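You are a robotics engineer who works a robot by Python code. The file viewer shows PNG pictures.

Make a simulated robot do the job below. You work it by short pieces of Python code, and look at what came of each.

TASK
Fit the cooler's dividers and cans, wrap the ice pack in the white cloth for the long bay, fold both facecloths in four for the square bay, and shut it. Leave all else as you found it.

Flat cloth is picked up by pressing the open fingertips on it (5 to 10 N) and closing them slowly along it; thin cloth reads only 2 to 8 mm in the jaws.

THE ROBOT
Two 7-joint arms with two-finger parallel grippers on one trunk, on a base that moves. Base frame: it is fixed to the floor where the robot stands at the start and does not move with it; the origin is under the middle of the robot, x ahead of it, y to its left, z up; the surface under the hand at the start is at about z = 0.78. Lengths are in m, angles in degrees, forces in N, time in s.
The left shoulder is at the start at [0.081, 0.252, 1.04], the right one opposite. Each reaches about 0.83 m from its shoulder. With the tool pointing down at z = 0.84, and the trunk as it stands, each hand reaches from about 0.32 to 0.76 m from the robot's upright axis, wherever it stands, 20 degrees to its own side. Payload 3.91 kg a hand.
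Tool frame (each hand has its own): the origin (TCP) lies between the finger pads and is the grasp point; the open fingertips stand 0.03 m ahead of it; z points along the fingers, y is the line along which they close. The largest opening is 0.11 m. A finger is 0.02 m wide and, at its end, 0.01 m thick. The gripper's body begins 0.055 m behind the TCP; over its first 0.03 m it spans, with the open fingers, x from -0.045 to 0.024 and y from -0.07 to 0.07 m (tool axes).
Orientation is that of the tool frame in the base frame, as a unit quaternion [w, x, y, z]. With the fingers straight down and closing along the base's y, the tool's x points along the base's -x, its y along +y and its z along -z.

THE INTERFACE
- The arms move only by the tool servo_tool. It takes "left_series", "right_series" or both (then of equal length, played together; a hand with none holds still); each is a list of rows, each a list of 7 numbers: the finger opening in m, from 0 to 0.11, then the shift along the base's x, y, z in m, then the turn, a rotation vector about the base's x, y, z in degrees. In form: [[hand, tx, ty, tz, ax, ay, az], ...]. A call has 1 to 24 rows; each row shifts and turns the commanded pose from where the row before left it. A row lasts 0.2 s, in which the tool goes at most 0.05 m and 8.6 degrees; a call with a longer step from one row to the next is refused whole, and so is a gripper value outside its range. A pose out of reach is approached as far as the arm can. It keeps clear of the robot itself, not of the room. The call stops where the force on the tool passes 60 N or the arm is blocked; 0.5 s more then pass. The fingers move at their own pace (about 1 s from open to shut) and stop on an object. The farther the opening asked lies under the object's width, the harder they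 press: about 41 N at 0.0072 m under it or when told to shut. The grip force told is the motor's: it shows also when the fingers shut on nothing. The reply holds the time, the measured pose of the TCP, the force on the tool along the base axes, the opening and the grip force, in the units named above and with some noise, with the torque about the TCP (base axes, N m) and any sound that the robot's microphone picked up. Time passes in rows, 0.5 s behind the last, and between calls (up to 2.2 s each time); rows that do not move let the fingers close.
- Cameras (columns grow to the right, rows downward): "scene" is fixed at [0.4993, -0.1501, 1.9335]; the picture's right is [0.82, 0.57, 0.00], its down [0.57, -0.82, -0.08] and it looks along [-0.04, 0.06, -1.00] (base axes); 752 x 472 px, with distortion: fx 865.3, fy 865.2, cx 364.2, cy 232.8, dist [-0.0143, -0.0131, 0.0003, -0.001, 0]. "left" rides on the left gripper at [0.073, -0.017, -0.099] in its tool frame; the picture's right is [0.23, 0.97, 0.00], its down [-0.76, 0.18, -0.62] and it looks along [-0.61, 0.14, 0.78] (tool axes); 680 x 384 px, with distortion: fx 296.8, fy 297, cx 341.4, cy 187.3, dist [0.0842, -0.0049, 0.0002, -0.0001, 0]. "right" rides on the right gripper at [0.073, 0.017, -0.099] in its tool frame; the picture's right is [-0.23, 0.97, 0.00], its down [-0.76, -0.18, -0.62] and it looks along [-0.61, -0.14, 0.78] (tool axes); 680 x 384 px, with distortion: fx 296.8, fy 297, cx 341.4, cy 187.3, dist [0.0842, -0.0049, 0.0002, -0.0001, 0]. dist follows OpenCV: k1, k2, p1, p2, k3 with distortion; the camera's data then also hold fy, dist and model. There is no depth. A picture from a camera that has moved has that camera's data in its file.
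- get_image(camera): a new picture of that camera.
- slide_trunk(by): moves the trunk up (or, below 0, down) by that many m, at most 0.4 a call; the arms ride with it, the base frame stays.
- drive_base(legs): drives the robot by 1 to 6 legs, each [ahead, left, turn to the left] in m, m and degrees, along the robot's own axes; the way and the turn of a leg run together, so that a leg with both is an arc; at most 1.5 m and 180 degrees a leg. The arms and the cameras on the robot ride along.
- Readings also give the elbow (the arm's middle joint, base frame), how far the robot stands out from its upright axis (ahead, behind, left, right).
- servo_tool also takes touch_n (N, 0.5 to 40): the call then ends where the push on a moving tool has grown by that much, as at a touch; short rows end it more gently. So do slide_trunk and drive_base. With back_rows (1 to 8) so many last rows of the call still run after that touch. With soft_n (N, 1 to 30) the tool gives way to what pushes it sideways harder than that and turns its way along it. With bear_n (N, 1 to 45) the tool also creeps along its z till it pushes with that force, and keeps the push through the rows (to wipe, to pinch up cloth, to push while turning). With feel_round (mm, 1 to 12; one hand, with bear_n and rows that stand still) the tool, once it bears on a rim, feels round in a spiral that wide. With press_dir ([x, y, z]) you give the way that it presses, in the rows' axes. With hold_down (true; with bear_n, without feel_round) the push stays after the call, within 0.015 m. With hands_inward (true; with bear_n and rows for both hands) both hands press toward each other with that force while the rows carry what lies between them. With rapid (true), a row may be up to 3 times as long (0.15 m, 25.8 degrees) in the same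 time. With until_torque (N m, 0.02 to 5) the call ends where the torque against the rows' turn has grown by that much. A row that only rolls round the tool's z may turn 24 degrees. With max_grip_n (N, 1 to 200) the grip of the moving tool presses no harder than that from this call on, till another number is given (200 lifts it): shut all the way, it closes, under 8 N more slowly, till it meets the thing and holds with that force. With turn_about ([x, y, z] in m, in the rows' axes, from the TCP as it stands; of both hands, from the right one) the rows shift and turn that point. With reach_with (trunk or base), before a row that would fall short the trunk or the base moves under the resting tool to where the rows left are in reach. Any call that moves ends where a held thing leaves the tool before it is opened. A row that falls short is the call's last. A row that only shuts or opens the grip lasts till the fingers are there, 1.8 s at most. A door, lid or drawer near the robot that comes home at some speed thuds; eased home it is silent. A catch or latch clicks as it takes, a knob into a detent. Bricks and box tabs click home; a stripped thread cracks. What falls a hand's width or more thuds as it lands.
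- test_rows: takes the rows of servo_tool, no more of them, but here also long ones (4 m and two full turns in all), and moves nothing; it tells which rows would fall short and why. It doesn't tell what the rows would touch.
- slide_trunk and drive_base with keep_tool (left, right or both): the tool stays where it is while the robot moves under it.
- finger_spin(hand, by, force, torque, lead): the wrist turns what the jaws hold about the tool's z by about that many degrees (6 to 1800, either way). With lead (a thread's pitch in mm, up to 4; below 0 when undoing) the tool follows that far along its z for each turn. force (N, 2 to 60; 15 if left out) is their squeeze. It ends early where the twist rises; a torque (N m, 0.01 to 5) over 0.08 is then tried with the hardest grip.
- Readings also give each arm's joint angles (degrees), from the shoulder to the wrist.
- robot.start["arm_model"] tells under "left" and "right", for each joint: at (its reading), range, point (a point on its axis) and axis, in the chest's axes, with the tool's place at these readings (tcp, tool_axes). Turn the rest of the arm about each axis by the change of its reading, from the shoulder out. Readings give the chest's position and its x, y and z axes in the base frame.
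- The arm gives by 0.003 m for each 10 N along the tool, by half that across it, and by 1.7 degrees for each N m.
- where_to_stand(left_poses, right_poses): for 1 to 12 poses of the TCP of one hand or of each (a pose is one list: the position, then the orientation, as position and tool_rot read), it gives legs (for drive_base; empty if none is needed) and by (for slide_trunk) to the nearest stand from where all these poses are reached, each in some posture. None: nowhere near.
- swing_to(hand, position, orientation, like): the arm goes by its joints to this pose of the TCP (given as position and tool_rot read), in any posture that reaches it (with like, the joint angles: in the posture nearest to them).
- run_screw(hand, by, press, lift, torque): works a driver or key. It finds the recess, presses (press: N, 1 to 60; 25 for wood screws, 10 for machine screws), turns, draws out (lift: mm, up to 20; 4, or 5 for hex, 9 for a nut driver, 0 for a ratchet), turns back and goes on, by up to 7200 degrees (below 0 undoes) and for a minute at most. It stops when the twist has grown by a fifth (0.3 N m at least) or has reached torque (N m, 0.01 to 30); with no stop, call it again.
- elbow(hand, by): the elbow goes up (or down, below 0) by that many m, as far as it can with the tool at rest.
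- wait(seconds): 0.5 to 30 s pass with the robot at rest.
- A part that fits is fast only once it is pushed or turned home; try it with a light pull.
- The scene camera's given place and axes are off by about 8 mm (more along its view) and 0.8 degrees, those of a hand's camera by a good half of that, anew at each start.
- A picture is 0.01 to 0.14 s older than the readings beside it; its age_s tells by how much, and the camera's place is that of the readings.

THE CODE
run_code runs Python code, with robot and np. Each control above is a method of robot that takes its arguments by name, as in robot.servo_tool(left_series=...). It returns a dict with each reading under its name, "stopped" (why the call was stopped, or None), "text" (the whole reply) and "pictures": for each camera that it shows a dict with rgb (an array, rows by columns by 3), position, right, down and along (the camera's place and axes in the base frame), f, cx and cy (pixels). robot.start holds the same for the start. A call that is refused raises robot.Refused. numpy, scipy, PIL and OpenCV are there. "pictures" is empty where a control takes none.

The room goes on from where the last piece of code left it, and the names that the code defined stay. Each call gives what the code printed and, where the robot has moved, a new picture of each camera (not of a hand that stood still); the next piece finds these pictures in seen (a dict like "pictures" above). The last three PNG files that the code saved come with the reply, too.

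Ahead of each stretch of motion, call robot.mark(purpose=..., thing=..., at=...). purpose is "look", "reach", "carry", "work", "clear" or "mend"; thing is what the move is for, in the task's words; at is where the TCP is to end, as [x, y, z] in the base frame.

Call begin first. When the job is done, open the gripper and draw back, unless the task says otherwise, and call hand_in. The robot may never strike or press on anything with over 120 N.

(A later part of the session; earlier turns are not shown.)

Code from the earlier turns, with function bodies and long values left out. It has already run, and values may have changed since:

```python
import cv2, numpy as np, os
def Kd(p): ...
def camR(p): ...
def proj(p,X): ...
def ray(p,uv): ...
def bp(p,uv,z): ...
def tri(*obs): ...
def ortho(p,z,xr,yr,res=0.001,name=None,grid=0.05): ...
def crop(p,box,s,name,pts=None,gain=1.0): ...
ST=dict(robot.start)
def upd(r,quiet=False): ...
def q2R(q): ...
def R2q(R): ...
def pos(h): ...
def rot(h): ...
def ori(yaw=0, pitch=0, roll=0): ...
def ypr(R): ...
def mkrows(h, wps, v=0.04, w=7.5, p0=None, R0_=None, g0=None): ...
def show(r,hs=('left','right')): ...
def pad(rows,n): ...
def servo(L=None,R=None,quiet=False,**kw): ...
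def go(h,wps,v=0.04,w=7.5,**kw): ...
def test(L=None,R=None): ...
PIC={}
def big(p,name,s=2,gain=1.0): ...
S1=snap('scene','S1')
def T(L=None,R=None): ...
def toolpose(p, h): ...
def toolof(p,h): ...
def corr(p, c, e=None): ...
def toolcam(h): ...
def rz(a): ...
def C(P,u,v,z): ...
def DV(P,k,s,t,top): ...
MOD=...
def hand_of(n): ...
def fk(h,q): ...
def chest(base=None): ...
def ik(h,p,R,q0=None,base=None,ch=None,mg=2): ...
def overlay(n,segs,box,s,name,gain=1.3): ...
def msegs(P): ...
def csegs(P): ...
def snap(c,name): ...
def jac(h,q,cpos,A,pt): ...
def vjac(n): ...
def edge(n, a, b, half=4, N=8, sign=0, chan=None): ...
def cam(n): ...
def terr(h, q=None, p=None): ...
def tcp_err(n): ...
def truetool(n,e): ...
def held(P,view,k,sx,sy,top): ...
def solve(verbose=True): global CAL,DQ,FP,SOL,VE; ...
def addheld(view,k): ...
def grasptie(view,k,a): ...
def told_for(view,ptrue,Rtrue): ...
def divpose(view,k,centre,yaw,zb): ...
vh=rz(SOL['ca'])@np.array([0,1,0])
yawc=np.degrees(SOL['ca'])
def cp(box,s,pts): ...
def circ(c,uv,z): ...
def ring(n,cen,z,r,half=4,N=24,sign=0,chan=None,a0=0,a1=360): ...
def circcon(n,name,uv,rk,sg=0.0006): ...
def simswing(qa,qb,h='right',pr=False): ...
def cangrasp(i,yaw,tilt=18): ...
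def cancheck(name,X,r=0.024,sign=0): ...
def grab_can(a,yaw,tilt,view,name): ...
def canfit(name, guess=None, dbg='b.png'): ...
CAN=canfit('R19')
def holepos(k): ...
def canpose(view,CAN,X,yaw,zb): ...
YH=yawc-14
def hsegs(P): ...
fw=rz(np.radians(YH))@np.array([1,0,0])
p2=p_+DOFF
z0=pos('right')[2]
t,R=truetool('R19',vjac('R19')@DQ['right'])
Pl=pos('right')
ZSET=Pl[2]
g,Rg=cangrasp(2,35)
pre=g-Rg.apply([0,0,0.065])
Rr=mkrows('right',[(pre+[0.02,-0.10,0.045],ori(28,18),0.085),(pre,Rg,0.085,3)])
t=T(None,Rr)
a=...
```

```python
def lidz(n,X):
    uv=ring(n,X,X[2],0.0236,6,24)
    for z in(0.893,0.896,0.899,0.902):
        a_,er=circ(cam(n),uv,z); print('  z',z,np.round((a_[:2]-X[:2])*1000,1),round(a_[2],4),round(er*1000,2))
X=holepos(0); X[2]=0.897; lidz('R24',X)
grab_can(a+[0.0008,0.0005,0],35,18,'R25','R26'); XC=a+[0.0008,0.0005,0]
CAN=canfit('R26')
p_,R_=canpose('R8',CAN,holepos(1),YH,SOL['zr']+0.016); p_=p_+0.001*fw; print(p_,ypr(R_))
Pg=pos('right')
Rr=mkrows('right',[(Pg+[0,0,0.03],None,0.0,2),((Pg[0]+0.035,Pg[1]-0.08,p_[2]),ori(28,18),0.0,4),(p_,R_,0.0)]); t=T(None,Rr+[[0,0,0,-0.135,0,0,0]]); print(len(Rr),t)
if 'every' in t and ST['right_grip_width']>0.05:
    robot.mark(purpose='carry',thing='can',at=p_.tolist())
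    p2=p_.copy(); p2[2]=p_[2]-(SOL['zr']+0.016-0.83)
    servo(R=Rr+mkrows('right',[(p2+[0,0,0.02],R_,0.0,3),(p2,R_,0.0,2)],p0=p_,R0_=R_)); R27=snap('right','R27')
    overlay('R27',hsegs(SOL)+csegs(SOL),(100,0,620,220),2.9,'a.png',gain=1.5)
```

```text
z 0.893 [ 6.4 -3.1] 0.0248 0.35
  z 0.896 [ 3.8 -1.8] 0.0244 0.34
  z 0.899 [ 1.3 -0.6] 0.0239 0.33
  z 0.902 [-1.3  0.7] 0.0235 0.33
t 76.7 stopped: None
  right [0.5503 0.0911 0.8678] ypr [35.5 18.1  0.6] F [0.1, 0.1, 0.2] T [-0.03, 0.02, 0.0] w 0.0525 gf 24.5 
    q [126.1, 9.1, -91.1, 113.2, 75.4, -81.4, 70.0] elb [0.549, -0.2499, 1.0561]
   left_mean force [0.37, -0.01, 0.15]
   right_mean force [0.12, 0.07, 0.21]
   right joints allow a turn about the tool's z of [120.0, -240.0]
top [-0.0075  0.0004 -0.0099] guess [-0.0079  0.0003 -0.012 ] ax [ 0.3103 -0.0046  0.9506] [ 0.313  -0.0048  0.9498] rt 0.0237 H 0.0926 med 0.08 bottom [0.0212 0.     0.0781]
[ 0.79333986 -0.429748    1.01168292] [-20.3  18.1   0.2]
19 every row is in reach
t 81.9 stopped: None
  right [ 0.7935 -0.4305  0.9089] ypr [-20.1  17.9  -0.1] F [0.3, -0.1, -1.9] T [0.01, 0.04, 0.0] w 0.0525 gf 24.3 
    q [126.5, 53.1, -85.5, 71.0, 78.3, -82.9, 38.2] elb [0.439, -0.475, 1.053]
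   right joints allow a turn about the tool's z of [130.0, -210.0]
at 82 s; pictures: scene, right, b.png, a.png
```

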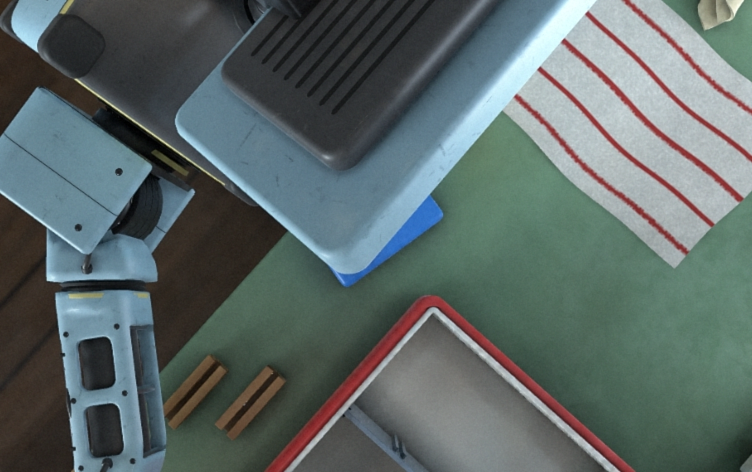

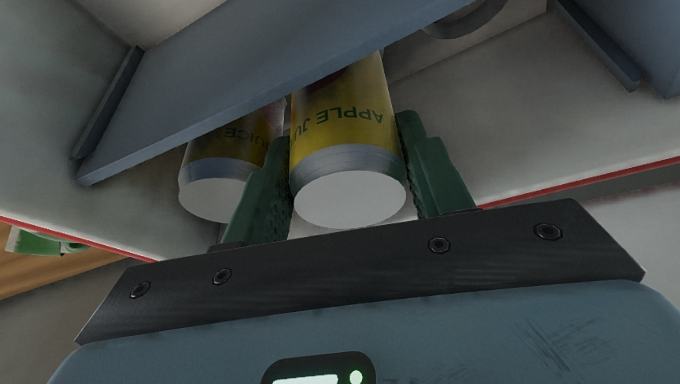

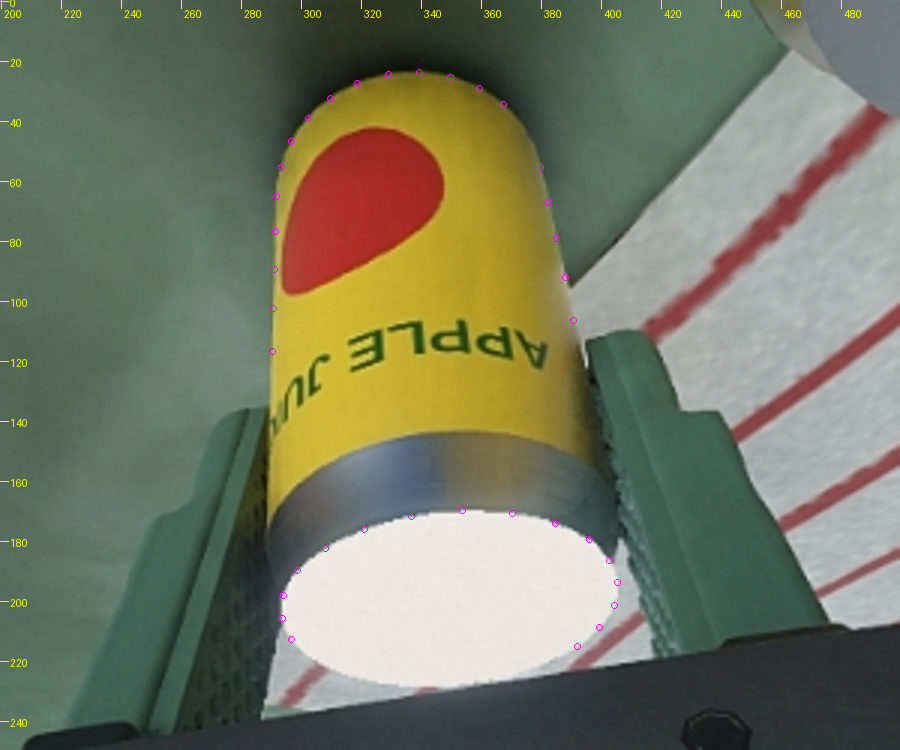

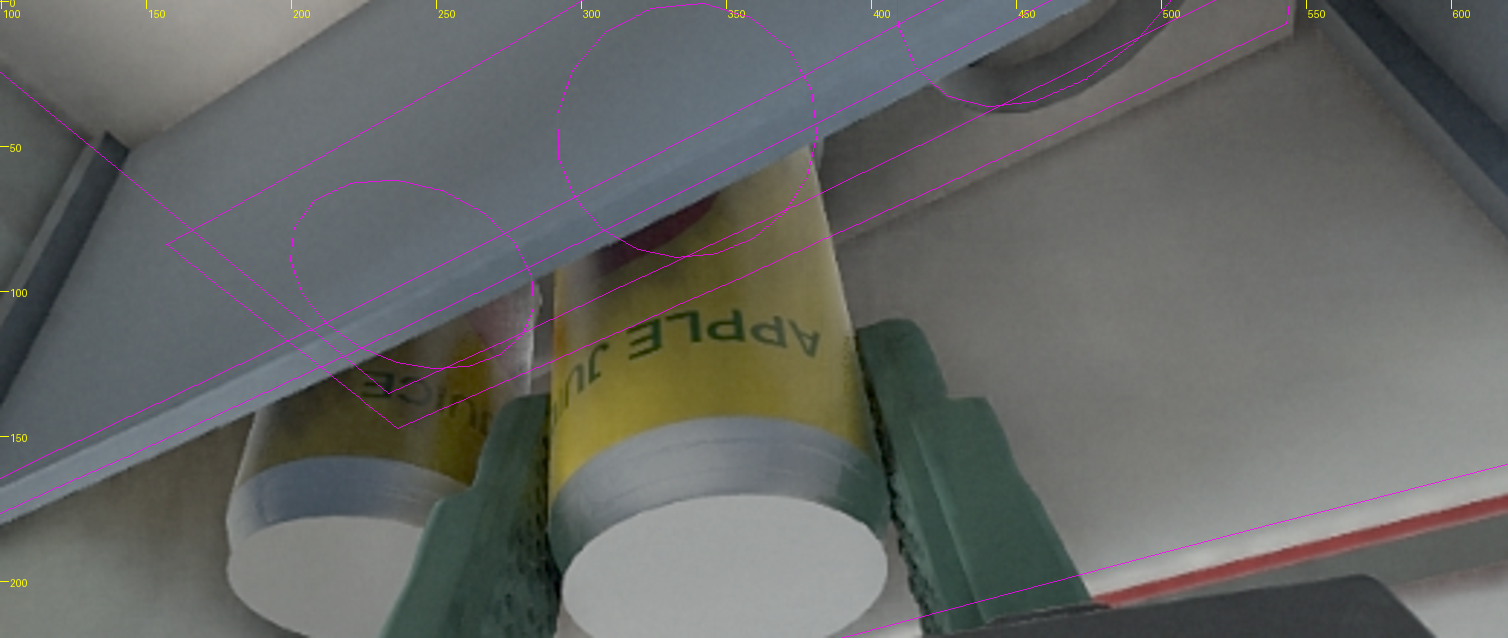

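```python
d=0.0018*vh
z0=pos('right')[2]
r=servo(R=[[0,d[0],d[1],-0.004,0,0,0]]+[[0,0,0,-0.007,0,0,0]]*4,touch_n=6); print('sank',z0-pos('right')[2],'z',pos('right')[2],'first',ZSET)
Pl=pos('right')
if abs(Pl[2]-ZSET)<0.0025:
    g,Rg=cangrasp(1,45,0); g[2]=0.871; pre=g+[0,0,0.062]
    robot.mark(purpose='clear',thing='can',at=(Pl+[-0.04,0.025,0.095]).tolist())
    Rr=mkrows('right',[(None,None,0.058,2),(Pl+[0,0,0.045],None,0.058,2),(Pl+[-0.04,0.035,0.095],ori(-14,15),0.075,2)])
    servo(R=Rr); R28=snap('right','R28')
    robot.mark(purpose='reach',thing='can',at=g.tolist())
    Rr=mkrows('right',[(pre+[0.05,-0.12,0.045],ori(35,4),0.085),(pre,Rg,0.085,3)]); t=T(None,Rr); print(t)
    if 'every' in t:
        servo(R=Rr); a=cancheck('R29',MOD['can1'](SOL))
    overlay('R28',hsegs(SOL)+csegs(SOL),(100,0,620,220),2.9,'b.png',gain=1.5)
```

```text
t 83.9 stopped: stopped in row 5 (right hand): the force on the tool changed by as much as was asked; the commanded pose now lies on the row's line, as far along as the tool got
  right [ 0.7943 -0.4285  0.8855] ypr [-20.2  18.    0. ] F [0.2, -0.1, 0.6] T [-0.01, 0.01, -0.01] w 0.0525 gf 24.0 
    q [123.7, 53.3, -85.3, 71.7, 77.3, -80.5, 39.1] elb [0.4389, -0.4759, 1.042]
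   right joints allow a turn about the tool's z of [130.0, -210.0]
   stopped in row 5 (right hand) the force on the tool changed by as much as was asked; the commanded pose now lies on the row's line, as far along as the tool got
sank 0.023400000000000087 z 0.8855 first 0.886
t 86.0 stopped: None
  right [ 0.7534 -0.3938  0.9801] ypr [-14.1  15.2   0. ] F [0.5, -0.1, 0.0] T [0.01, 0.06, 0.0] w 0.0744 gf 0.1 
    q [132.7, 55.2, -82.1, 80.4, 82.9, -94.2, 38.3] elb [0.427, -0.484, 1.0769]
   right joints allow a turn about the tool's z of [130.0, -210.0]
every row is in reach
t 89.6 stopped: None
  right [0.4552 0.0943 0.9322] ypr [45.  -0.2 -0.3] F [0.2, 0.2, 0.3] T [-0.03, 0.02, -0.01] w 0.0855 gf 0.0 
    q [133.2, 0.3, -82.5, 111.6, 101.8, -93.7, 67.2] elb [0.5441, -0.1989, 1.0979]
   right joints allow a turn about the tool's z of [110.0, -240.0]
lid fit [0.454  0.0948 0.0236] off [-1.1  1.8] err 0.04
at 90 s; pictures: scene, right, a.png, b.png
```

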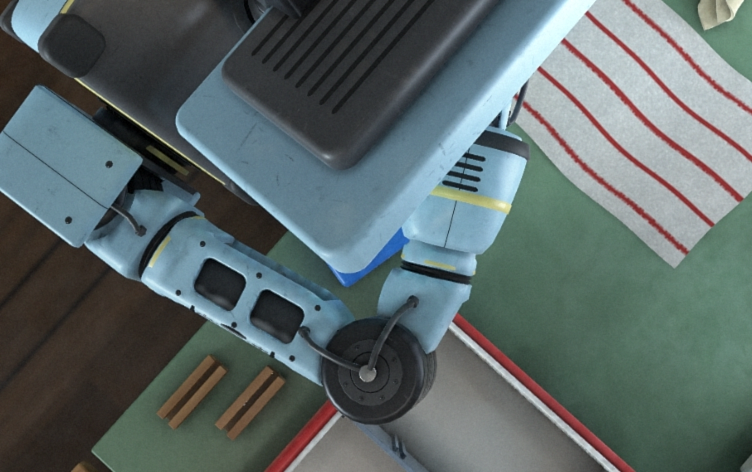

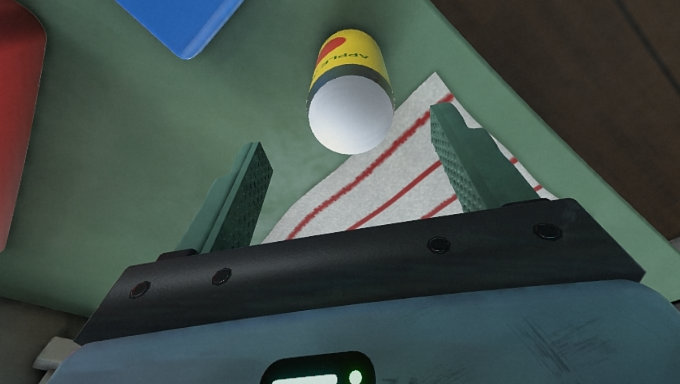

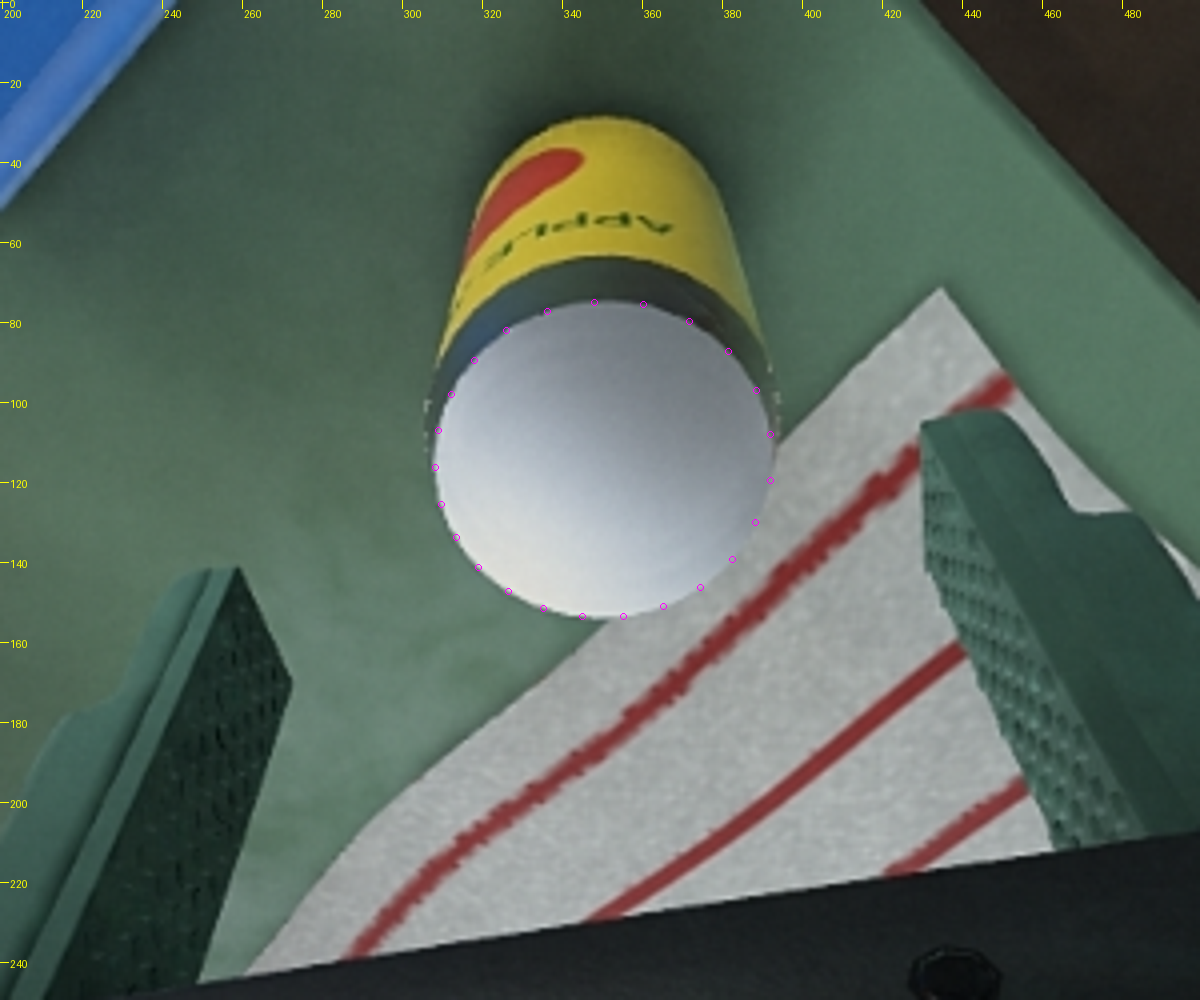

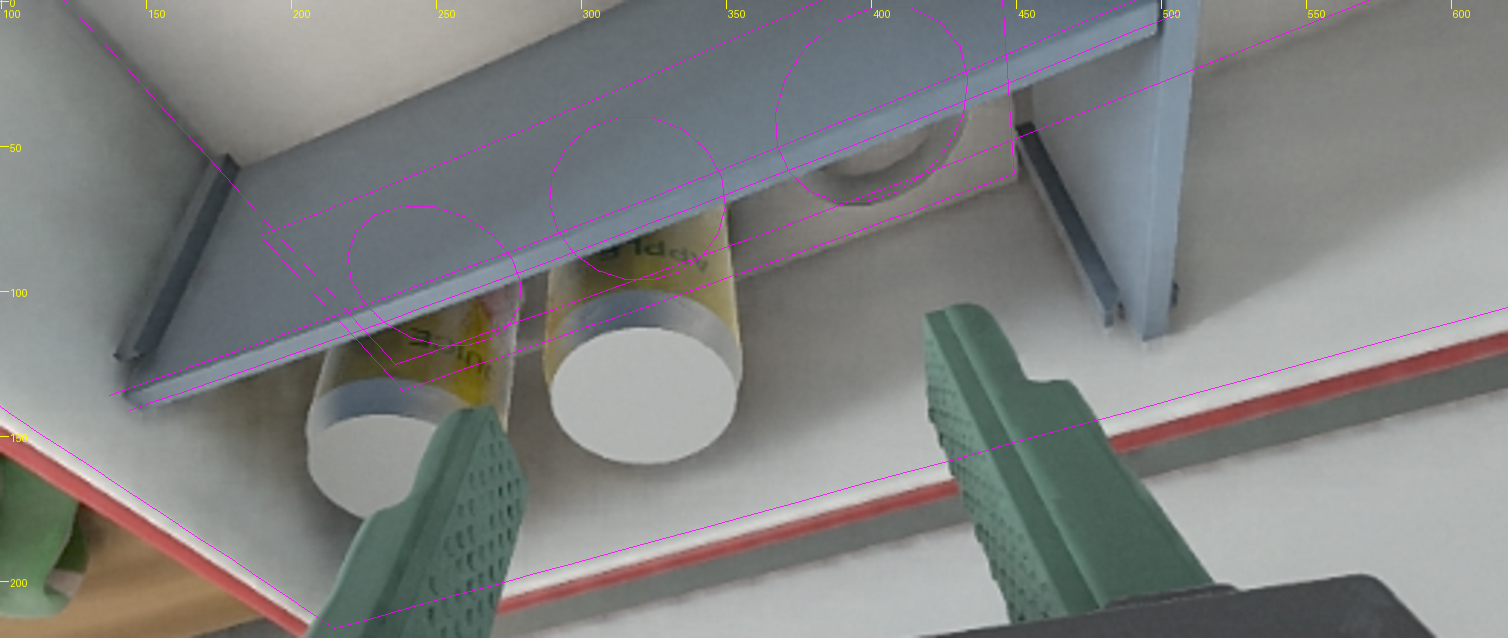

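```python
for yaw,tilt in[(50,12),(58,12),(65,12),(58,9),(70,10)]:
    R=ori(yaw,tilt); zt=R.apply([0,0,1]); g=np.array([a[0],a[1],SOL['zc']-0.025])-0.013*zt
    t=T(None,mkrows('right',[(g-0.03*zt,R,0.075,1),(g,R,0.068,2),(g+[0,0,0.03],None,0.068),((g[0]+0.07,g[1]-0.08,1.012),ori(yaw-10,tilt),0.068,4),((0.80,-0.357,1.012),ori(-17,tilt),0.068)],v=0.045))
    print(yaw,tilt,t[:120])
    if 'every' in t: break
assert 'every' in t
grab_can(a+[0.0004,0.0004,0],yaw,tilt,'R29','R30'); XC=a+[0.0004,0.0004,0]
CAN=canfit('R30')
p_,R_=canpose('R8',CAN,holepos(2),yawc-10,SOL['zr']+0.016); p_=p_+0.001*fw+0.001*vh; print(p_,ypr(R_))
Pg=pos('right')
Rr=mkrows('right',[(Pg+[0,0,0.03],None,0.0,2),((Pg[0]+0.07,Pg[1]-0.08,p_[2]),ori(yaw-10,tilt),0.0,4),(p_,R_,0.0)]); t=T(None,Rr+[[0,0,0,-0.135,0,0,0]]); print(len(Rr),t)
if 'every' in t and ST['right_grip_width']>0.05:
    robot.mark(purpose='carry',thing='can',at=p_.tolist())
    p2=p_.copy(); p2[2]=p_[2]-(SOL['zr']+0.016-0.83)
    servo(R=Rr+mkrows('right',[(p2+[0,0,0.02],R_,0.0,3),(p2,R_,0.0,2)],p0=p_,R0_=R_)); R31=snap('right','R31')
    overlay('R31',hsegs(SOL)+csegs(SOL),(100,0,620,220),2.9,'a.png',gain=1.5)
```

```text
50 12 every row is in reach
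t 92.1 stopped: None
  right [0.4493 0.0937 0.8689] ypr [50.6 12.   0.4] F [0.2, 0.0, 0.1] T [-0.02, 0.02, 0.0] w 0.0522 gf 24.3 
    q [128.7, 4.0, -89.8, 123.3, 83.3, -83.0, 69.6] elb [0.55, -0.2199, 1.0638]
   left_mean force [0.72, 0.04, 0.03]
   right_mean force [0.24, -0.01, 0.18]
   right joints allow a turn about the tool's z of [100.0, -240.0]
top [-0.0043  0.0004 -0.01  ] guess [-0.0048 -0.0004 -0.0119] ax [ 0.2089 -0.0051  0.9779] [ 0.2116 -0.0037  0.9773] rt 0.0237 H 0.0932 med 0.12 bottom [ 0.0152 -0.0001  0.0811]
[ 0.80409284 -0.35629094  1.01332503] [-16.3  12.1   0.3]
18 every row is in reach
t 97.1 stopped: None
  right [ 0.8044 -0.3562  0.9106] ypr [-16.3  11.7   0.4] F [0.2, 0.1, -1.9] T [-0.02, 0.03, 0.0] w 0.0522 gf 24.3 
    q [126.9, 44.2, -84.9, 67.2, 82.2, -88.3, 39.0] elb [0.4751, -0.4379, 1.0561]
   right joints allow a turn about the tool's z of [130.0, -210.0]
at 97 s; pictures: scene, right, b.png, a.png
```

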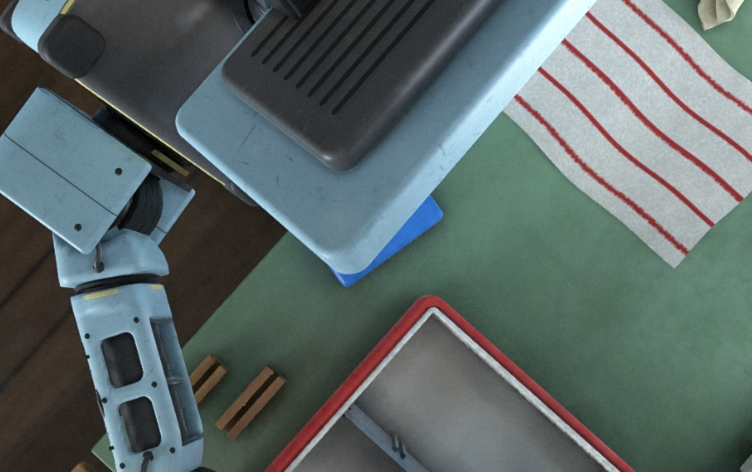

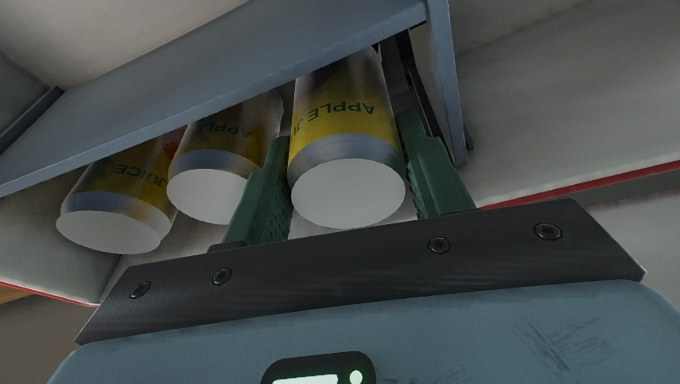

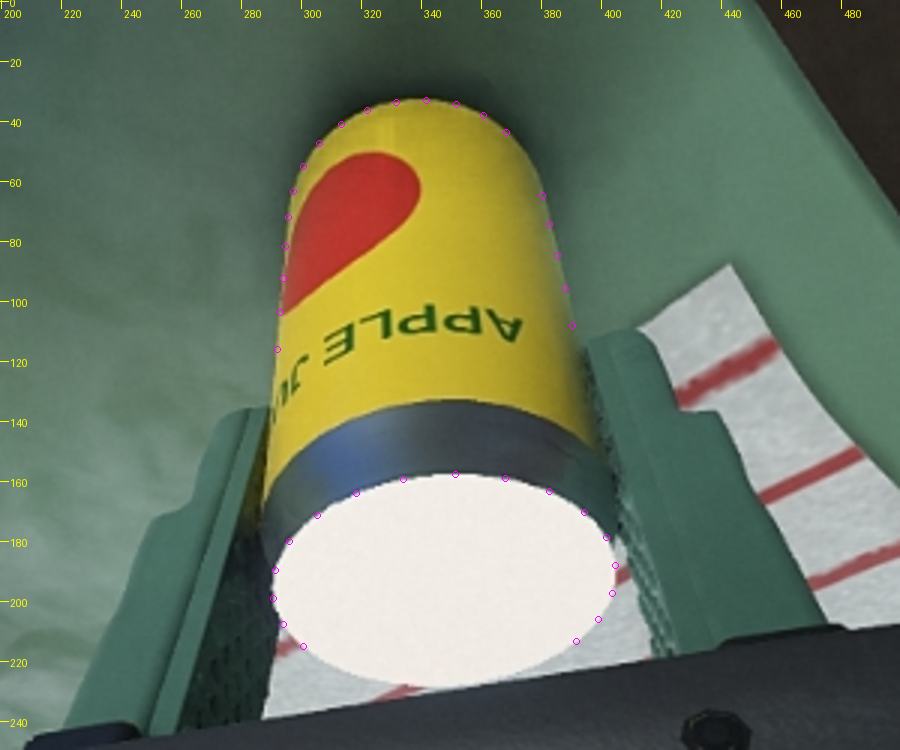

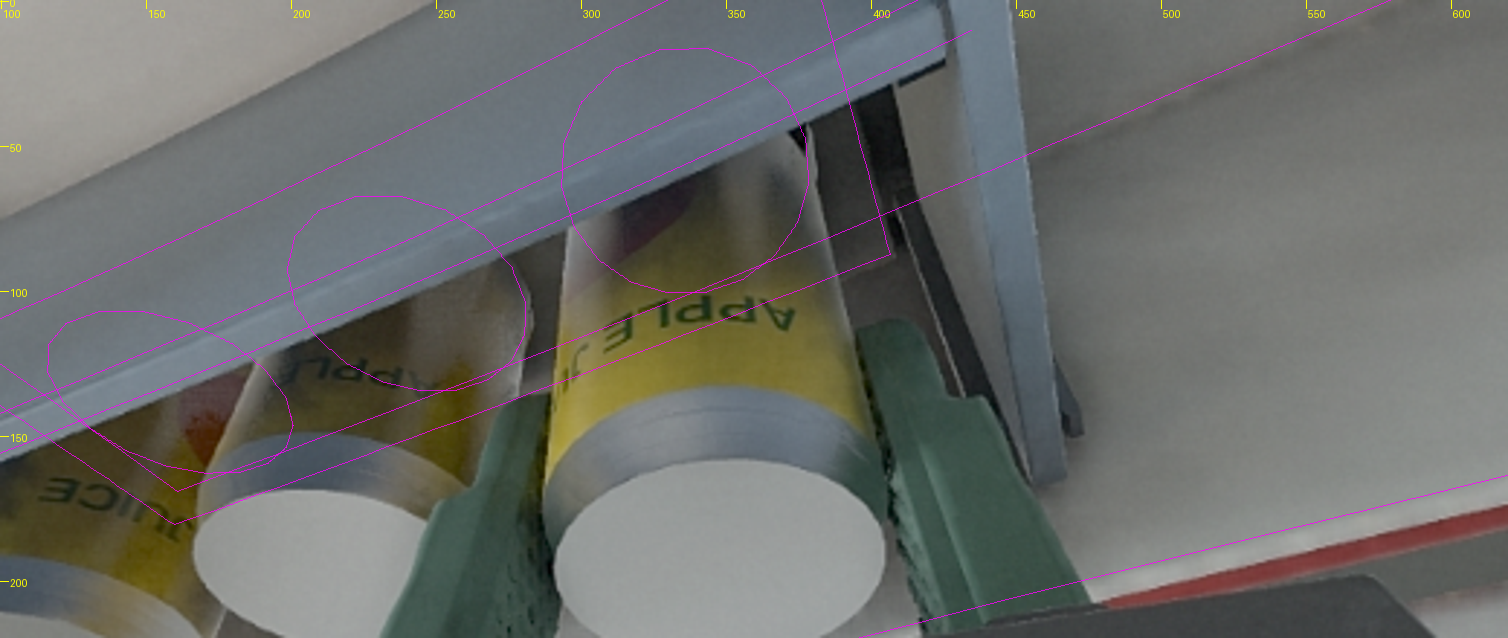

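```python
d=0.0004*vh
z0=pos('right')[2]
r=servo(R=[[0,d[0],d[1],-0.004,0,0,0.0]]+[[0,0,0,-0.007,0,0,0]]*4,touch_n=6); print('sank',z0-pos('right')[2],'z',pos('right')[2],'first',ZSET)
Pl=pos('right')
if abs(Pl[2]-ZSET)<0.003:
    robot.mark(purpose='clear',thing='can',at=(Pl+[-0.05,0.02,0.11]).tolist())
    Rr=mkrows('right',[(None,None,0.058,2),(Pl+[0,0,0.045],None,0.058,2),(Pl+[-0.06,0.02,0.11],ori(-20,10),0.11,2)])
    servo(R=Rr); R32=snap('right','R32'); big(R32,'a.png')
crop(S1,(290,150,460,300),6,'b.png')
ortho(cam('S1'),0.783,(0.35,0.9),(-0.25,0.5),0.0006,'c.png')
```

```text
t 99.1 stopped: stopped in row 5 (right hand): the force on the tool changed by as much as was asked; the commanded pose now lies on the row's line, as far along as the tool got
  right [ 0.8039 -0.3557  0.8865] ypr [-16.4  12.1   0.2] F [0.1, 0.1, 0.3] T [-0.02, 0.03, 0.01] w 0.0522 gf 24.0 
    q [124.1, 44.8, -84.7, 68.5, 80.7, -85.9, 40.0] elb [0.4731, -0.4401, 1.044]
   right joints allow a turn about the tool's z of [130.0, -210.0]
   stopped in row 5 (right hand) the force on the tool changed by as much as was asked; the commanded pose now lies on the row's line, as far along as the tool got
sank 0.02410000000000001 z 0.8865 first 0.886
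t 101.0 stopped: None
  right [ 0.7438 -0.3357  0.9962] ypr [-20.   10.    0.4] F [0.2, -0.1, 0.0] T [0.01, 0.03, -0.01] w 0.1098 gf 0.0 
    q [134.2, 49.1, -81.2, 80.8, 86.6, -101.3, 50.9] elb [0.4519, -0.4591, 1.088]
   right joints allow a turn about the tool's z of [120.0, -220.0]
at 101 s; pictures: scene, right, a.png, b.png, c.png
```

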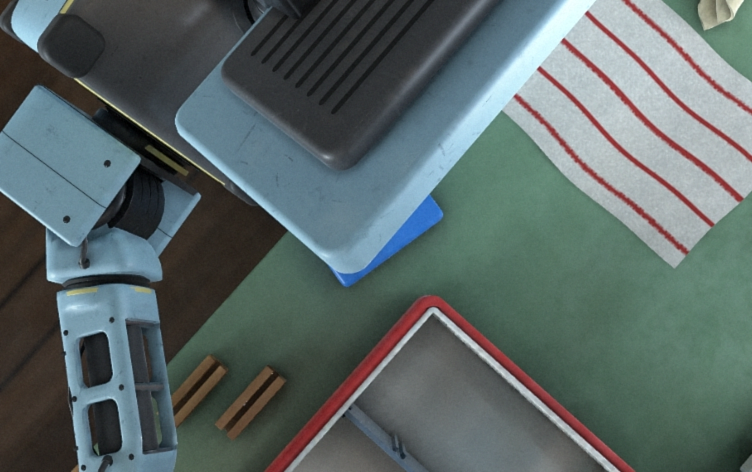

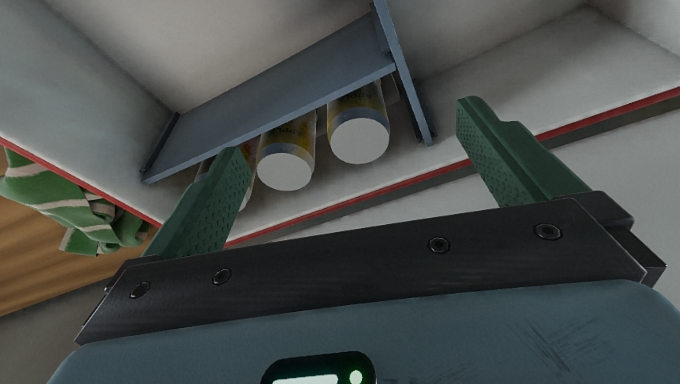

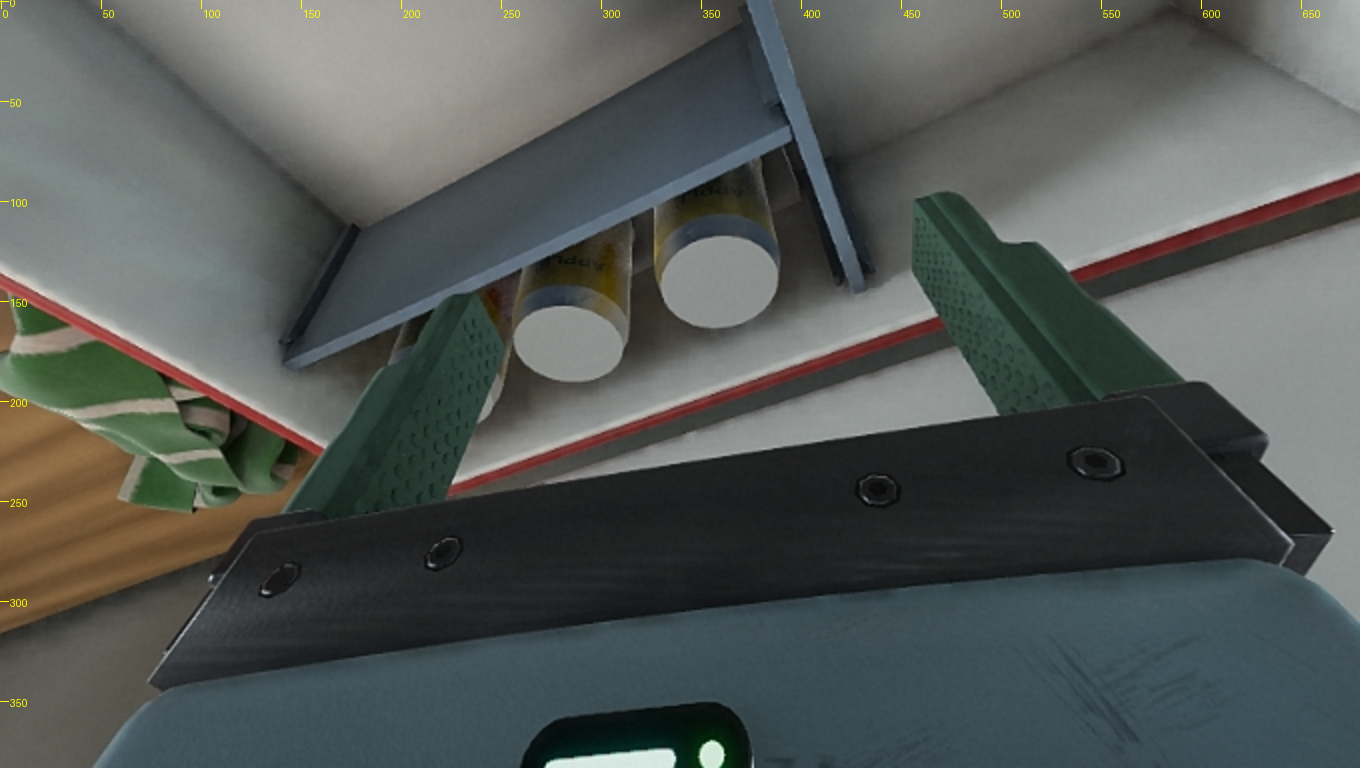

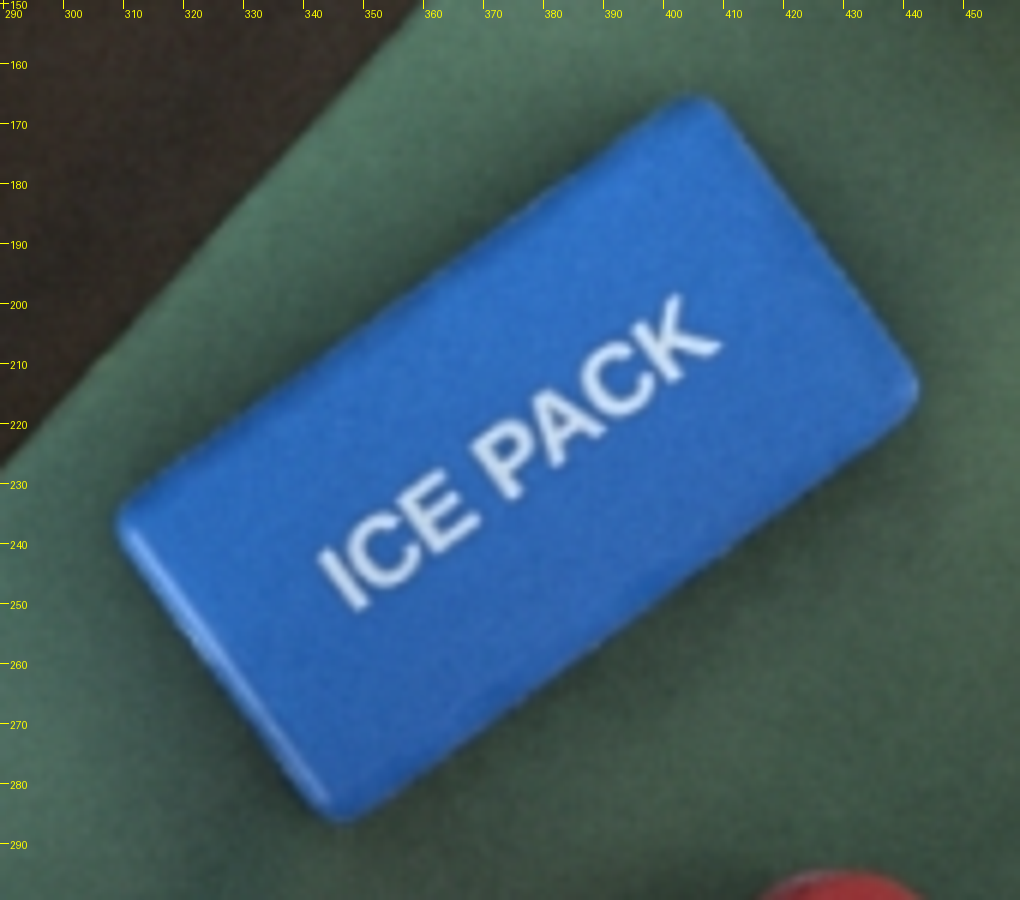

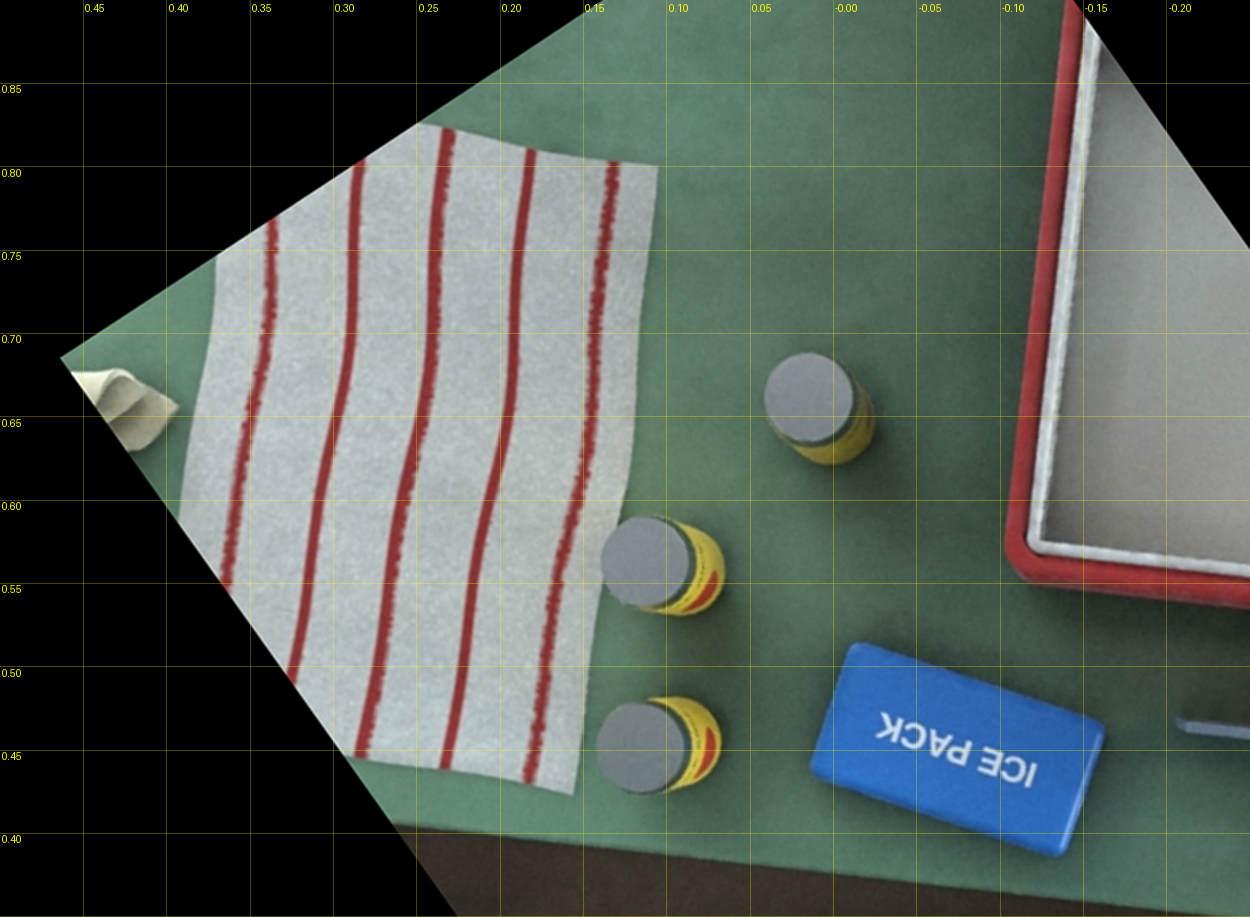

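```python
ortho(cam('R17'),0.775,(-0.1,1.1),(-1.9,-0.4),0.0015,'a.png',grid=0.1)
crop(PIC['R25'],(500,130,680,290),7,'b.png',gain=1.2)
crop(PIC['R18'],(540,130,680,270),8,'c.png',gain=1.2)
```

```text
at 101 s; pictures: a.png, b.png, c.png
```

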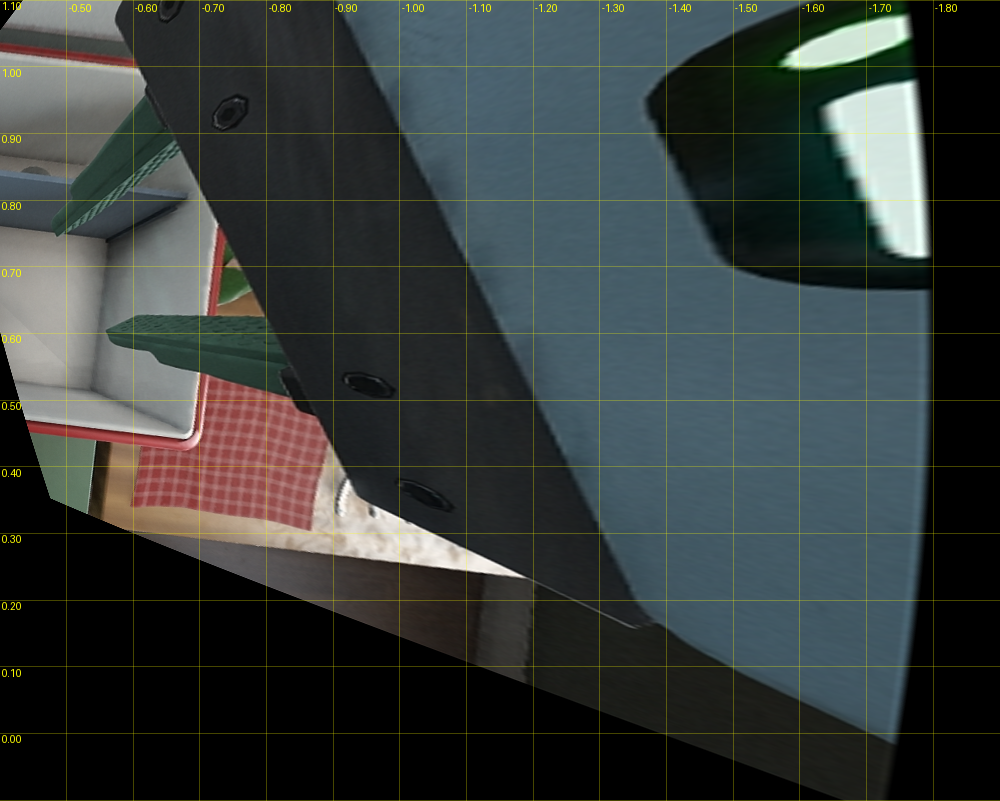

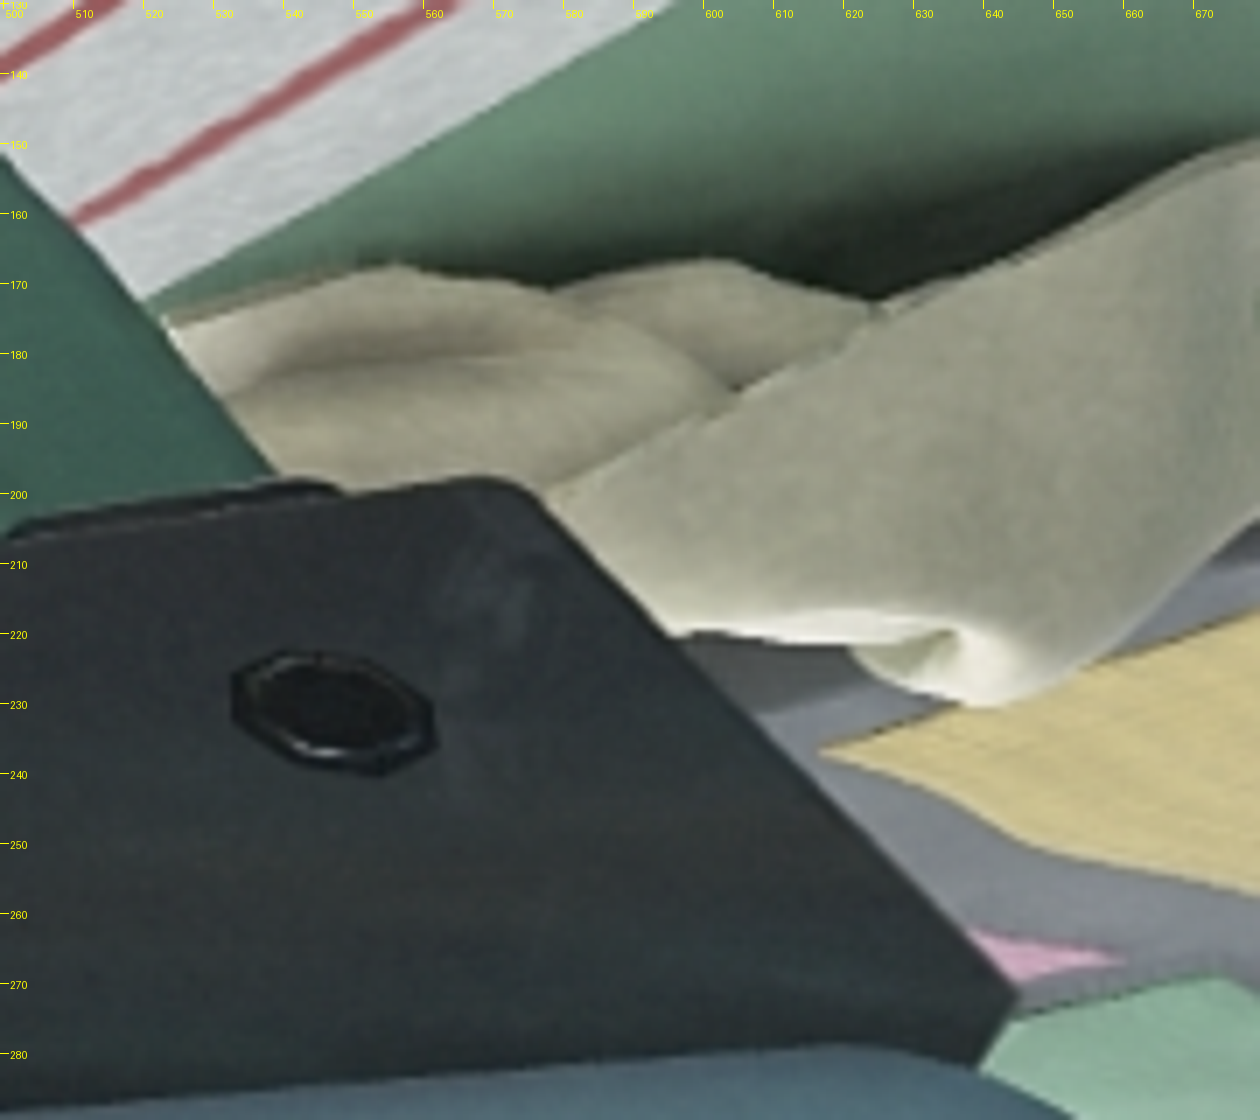

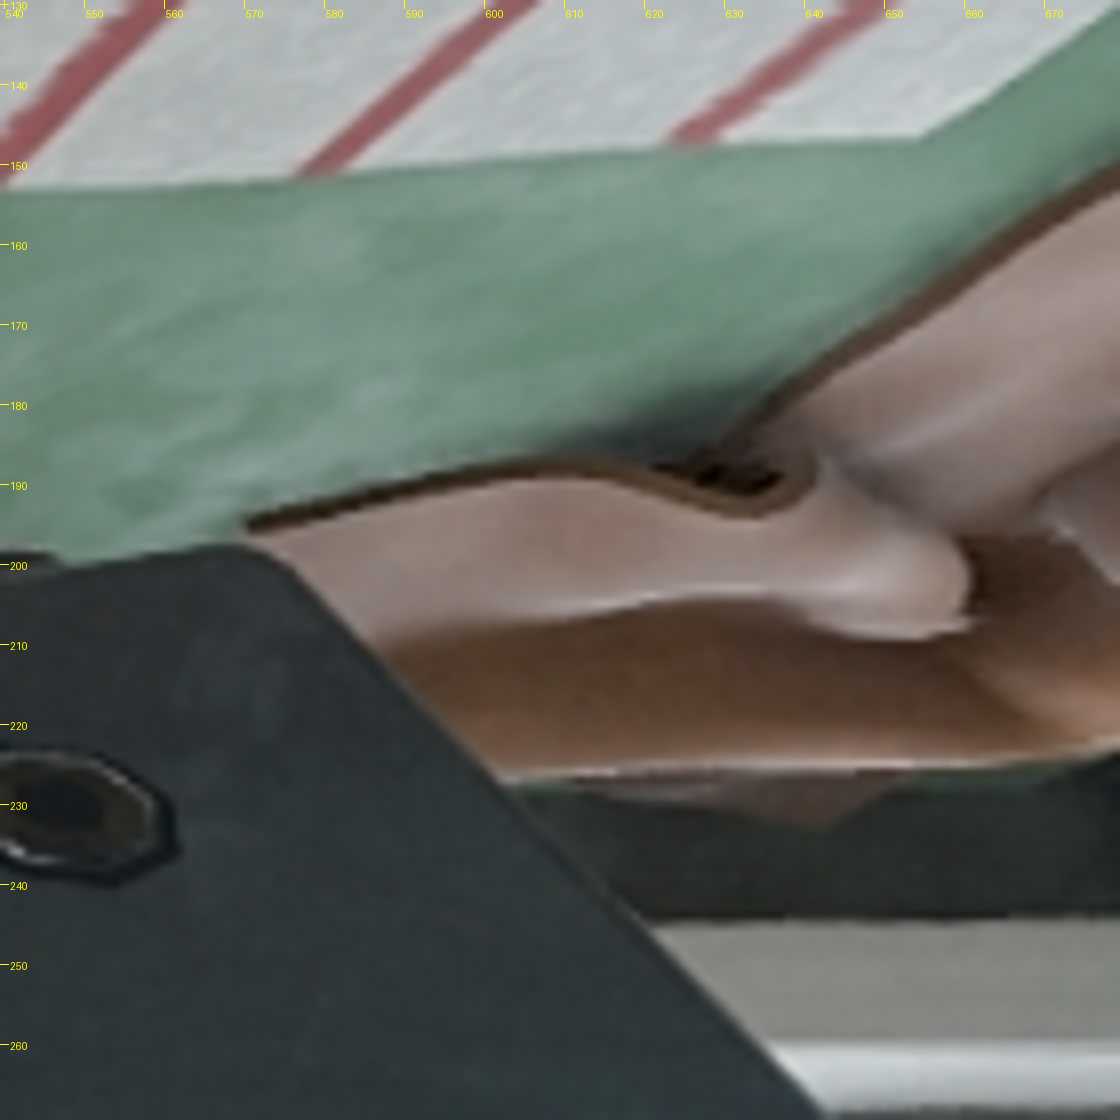

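```python
okR=okL=None
for p_,o_ in[((0.60,-0.62,1.25),ori(-85,42,10)),((0.60,-0.62,1.22),ori(-80,42,15)),((0.58,-0.62,1.20),ori(-75,42,20)),((0.58,-0.60,1.16),ori(-75,42,20))]:
    Rr=mkrows('right',[(p_,o_,0.11)]); t=T(None,Rr); print('R',p_,len(Rr),t[:150])
    if 'every' in t: okR=(p_,o_); break
for p_,o_ in[((0.50,0.78,1.22),ori(125,42,-15)),((0.50,0.78,1.20),ori(120,42,-25)),((0.48,0.80,1.15),ori(120,42,-25)),((0.48,0.80,1.15),ori(110,42,-25))]:
    Lr=mkrows('left',[(p_,o_,0.11)]); t=T(Lr,None); print('L',p_,len(Lr),t[:150])
    if 'every' in t: okL=(p_,o_); break
```

```text
R (0.6, -0.62, 1.25) 11 right hand would fall short: row 10, 11 (row 10: joint 1, 6 at its end (1 is at the shoulder); short by 0.022 m and 4.0 degrees; another posture of th
R (0.6, -0.62, 1.22) 10 every row is in reach
L (0.5, 0.78, 1.22) 7 left hand would fall short: row 2, 3, 4, 5, 6, 7 (row 2: joint 1, 6 at its end (1 is at the shoulder); short by 0.034 m and 7.0 degrees; another postu
L (0.5, 0.78, 1.2) 6 left hand would fall short: row 2, 3, 4, 5 (row 2: joint 1, 6 at its end (1 is at the shoulder); short by 0.02 m and 4.0 degrees; another posture of t
L (0.48, 0.8, 1.15) 7 every row is in reach
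at 101 s; pictures: scene
```

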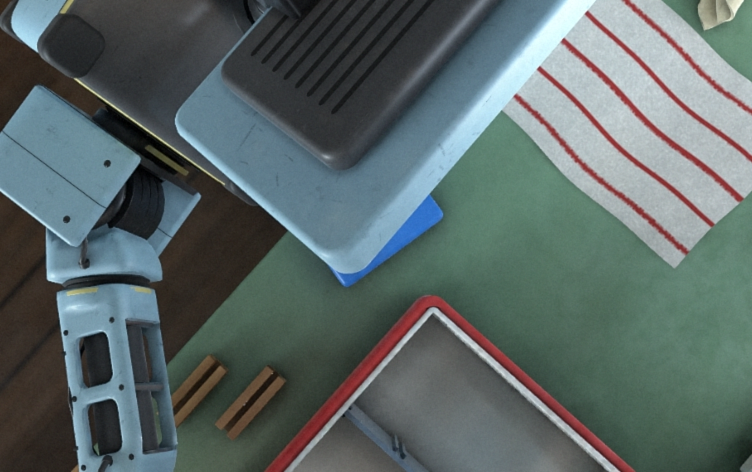

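```python
robot.mark(purpose='look',thing='facecloths',at=list(okR[0]))
servo(mkrows('left',[(okL[0],okL[1],0.11,10)]),Rr)
R33=snap('right','R33'); L33=snap('left','L33'); big(R33,'a.png',gain=1.2); big(L33,'b.png',gain=1.3)
ortho(cam('R33'),0.775,(-0.3,1.1),(-2.7,-0.7),0.0015,'c.png',grid=0.1)
```

```text
t 104.3 stopped: None
  left [0.4806 0.7997 1.1507] ypr [119.8  41.8 -25.1] F [0.7, 0.0, 0.0] T [0.02, 0.08, 0.07] w 0.1101 gf 0.1 
    q [157.1, 87.6, -79.5, 83.6, 34.4, -111.6, 74.9] elb [0.2489, 0.608, 1.0679]
  right [ 0.5993 -0.6194  1.2204] ypr [-79.5  42.1  14.5] F [0.4, -0.1, 0.3] T [0.02, 0.04, -0.02] w 0.1098 gf 0.1 
    q [157.7, 70.1, -74.6, 80.6, 49.3, -114.0, 59.5] elb [0.3281, -0.5301, 1.1249]
   left joints allow a turn about the tool's z of [240.0, -90.0]
   right joints allow a turn about the tool's z of [110.0, -230.0]
at 104 s; pictures: scene, right, left, a.png, b.png, c.png
```

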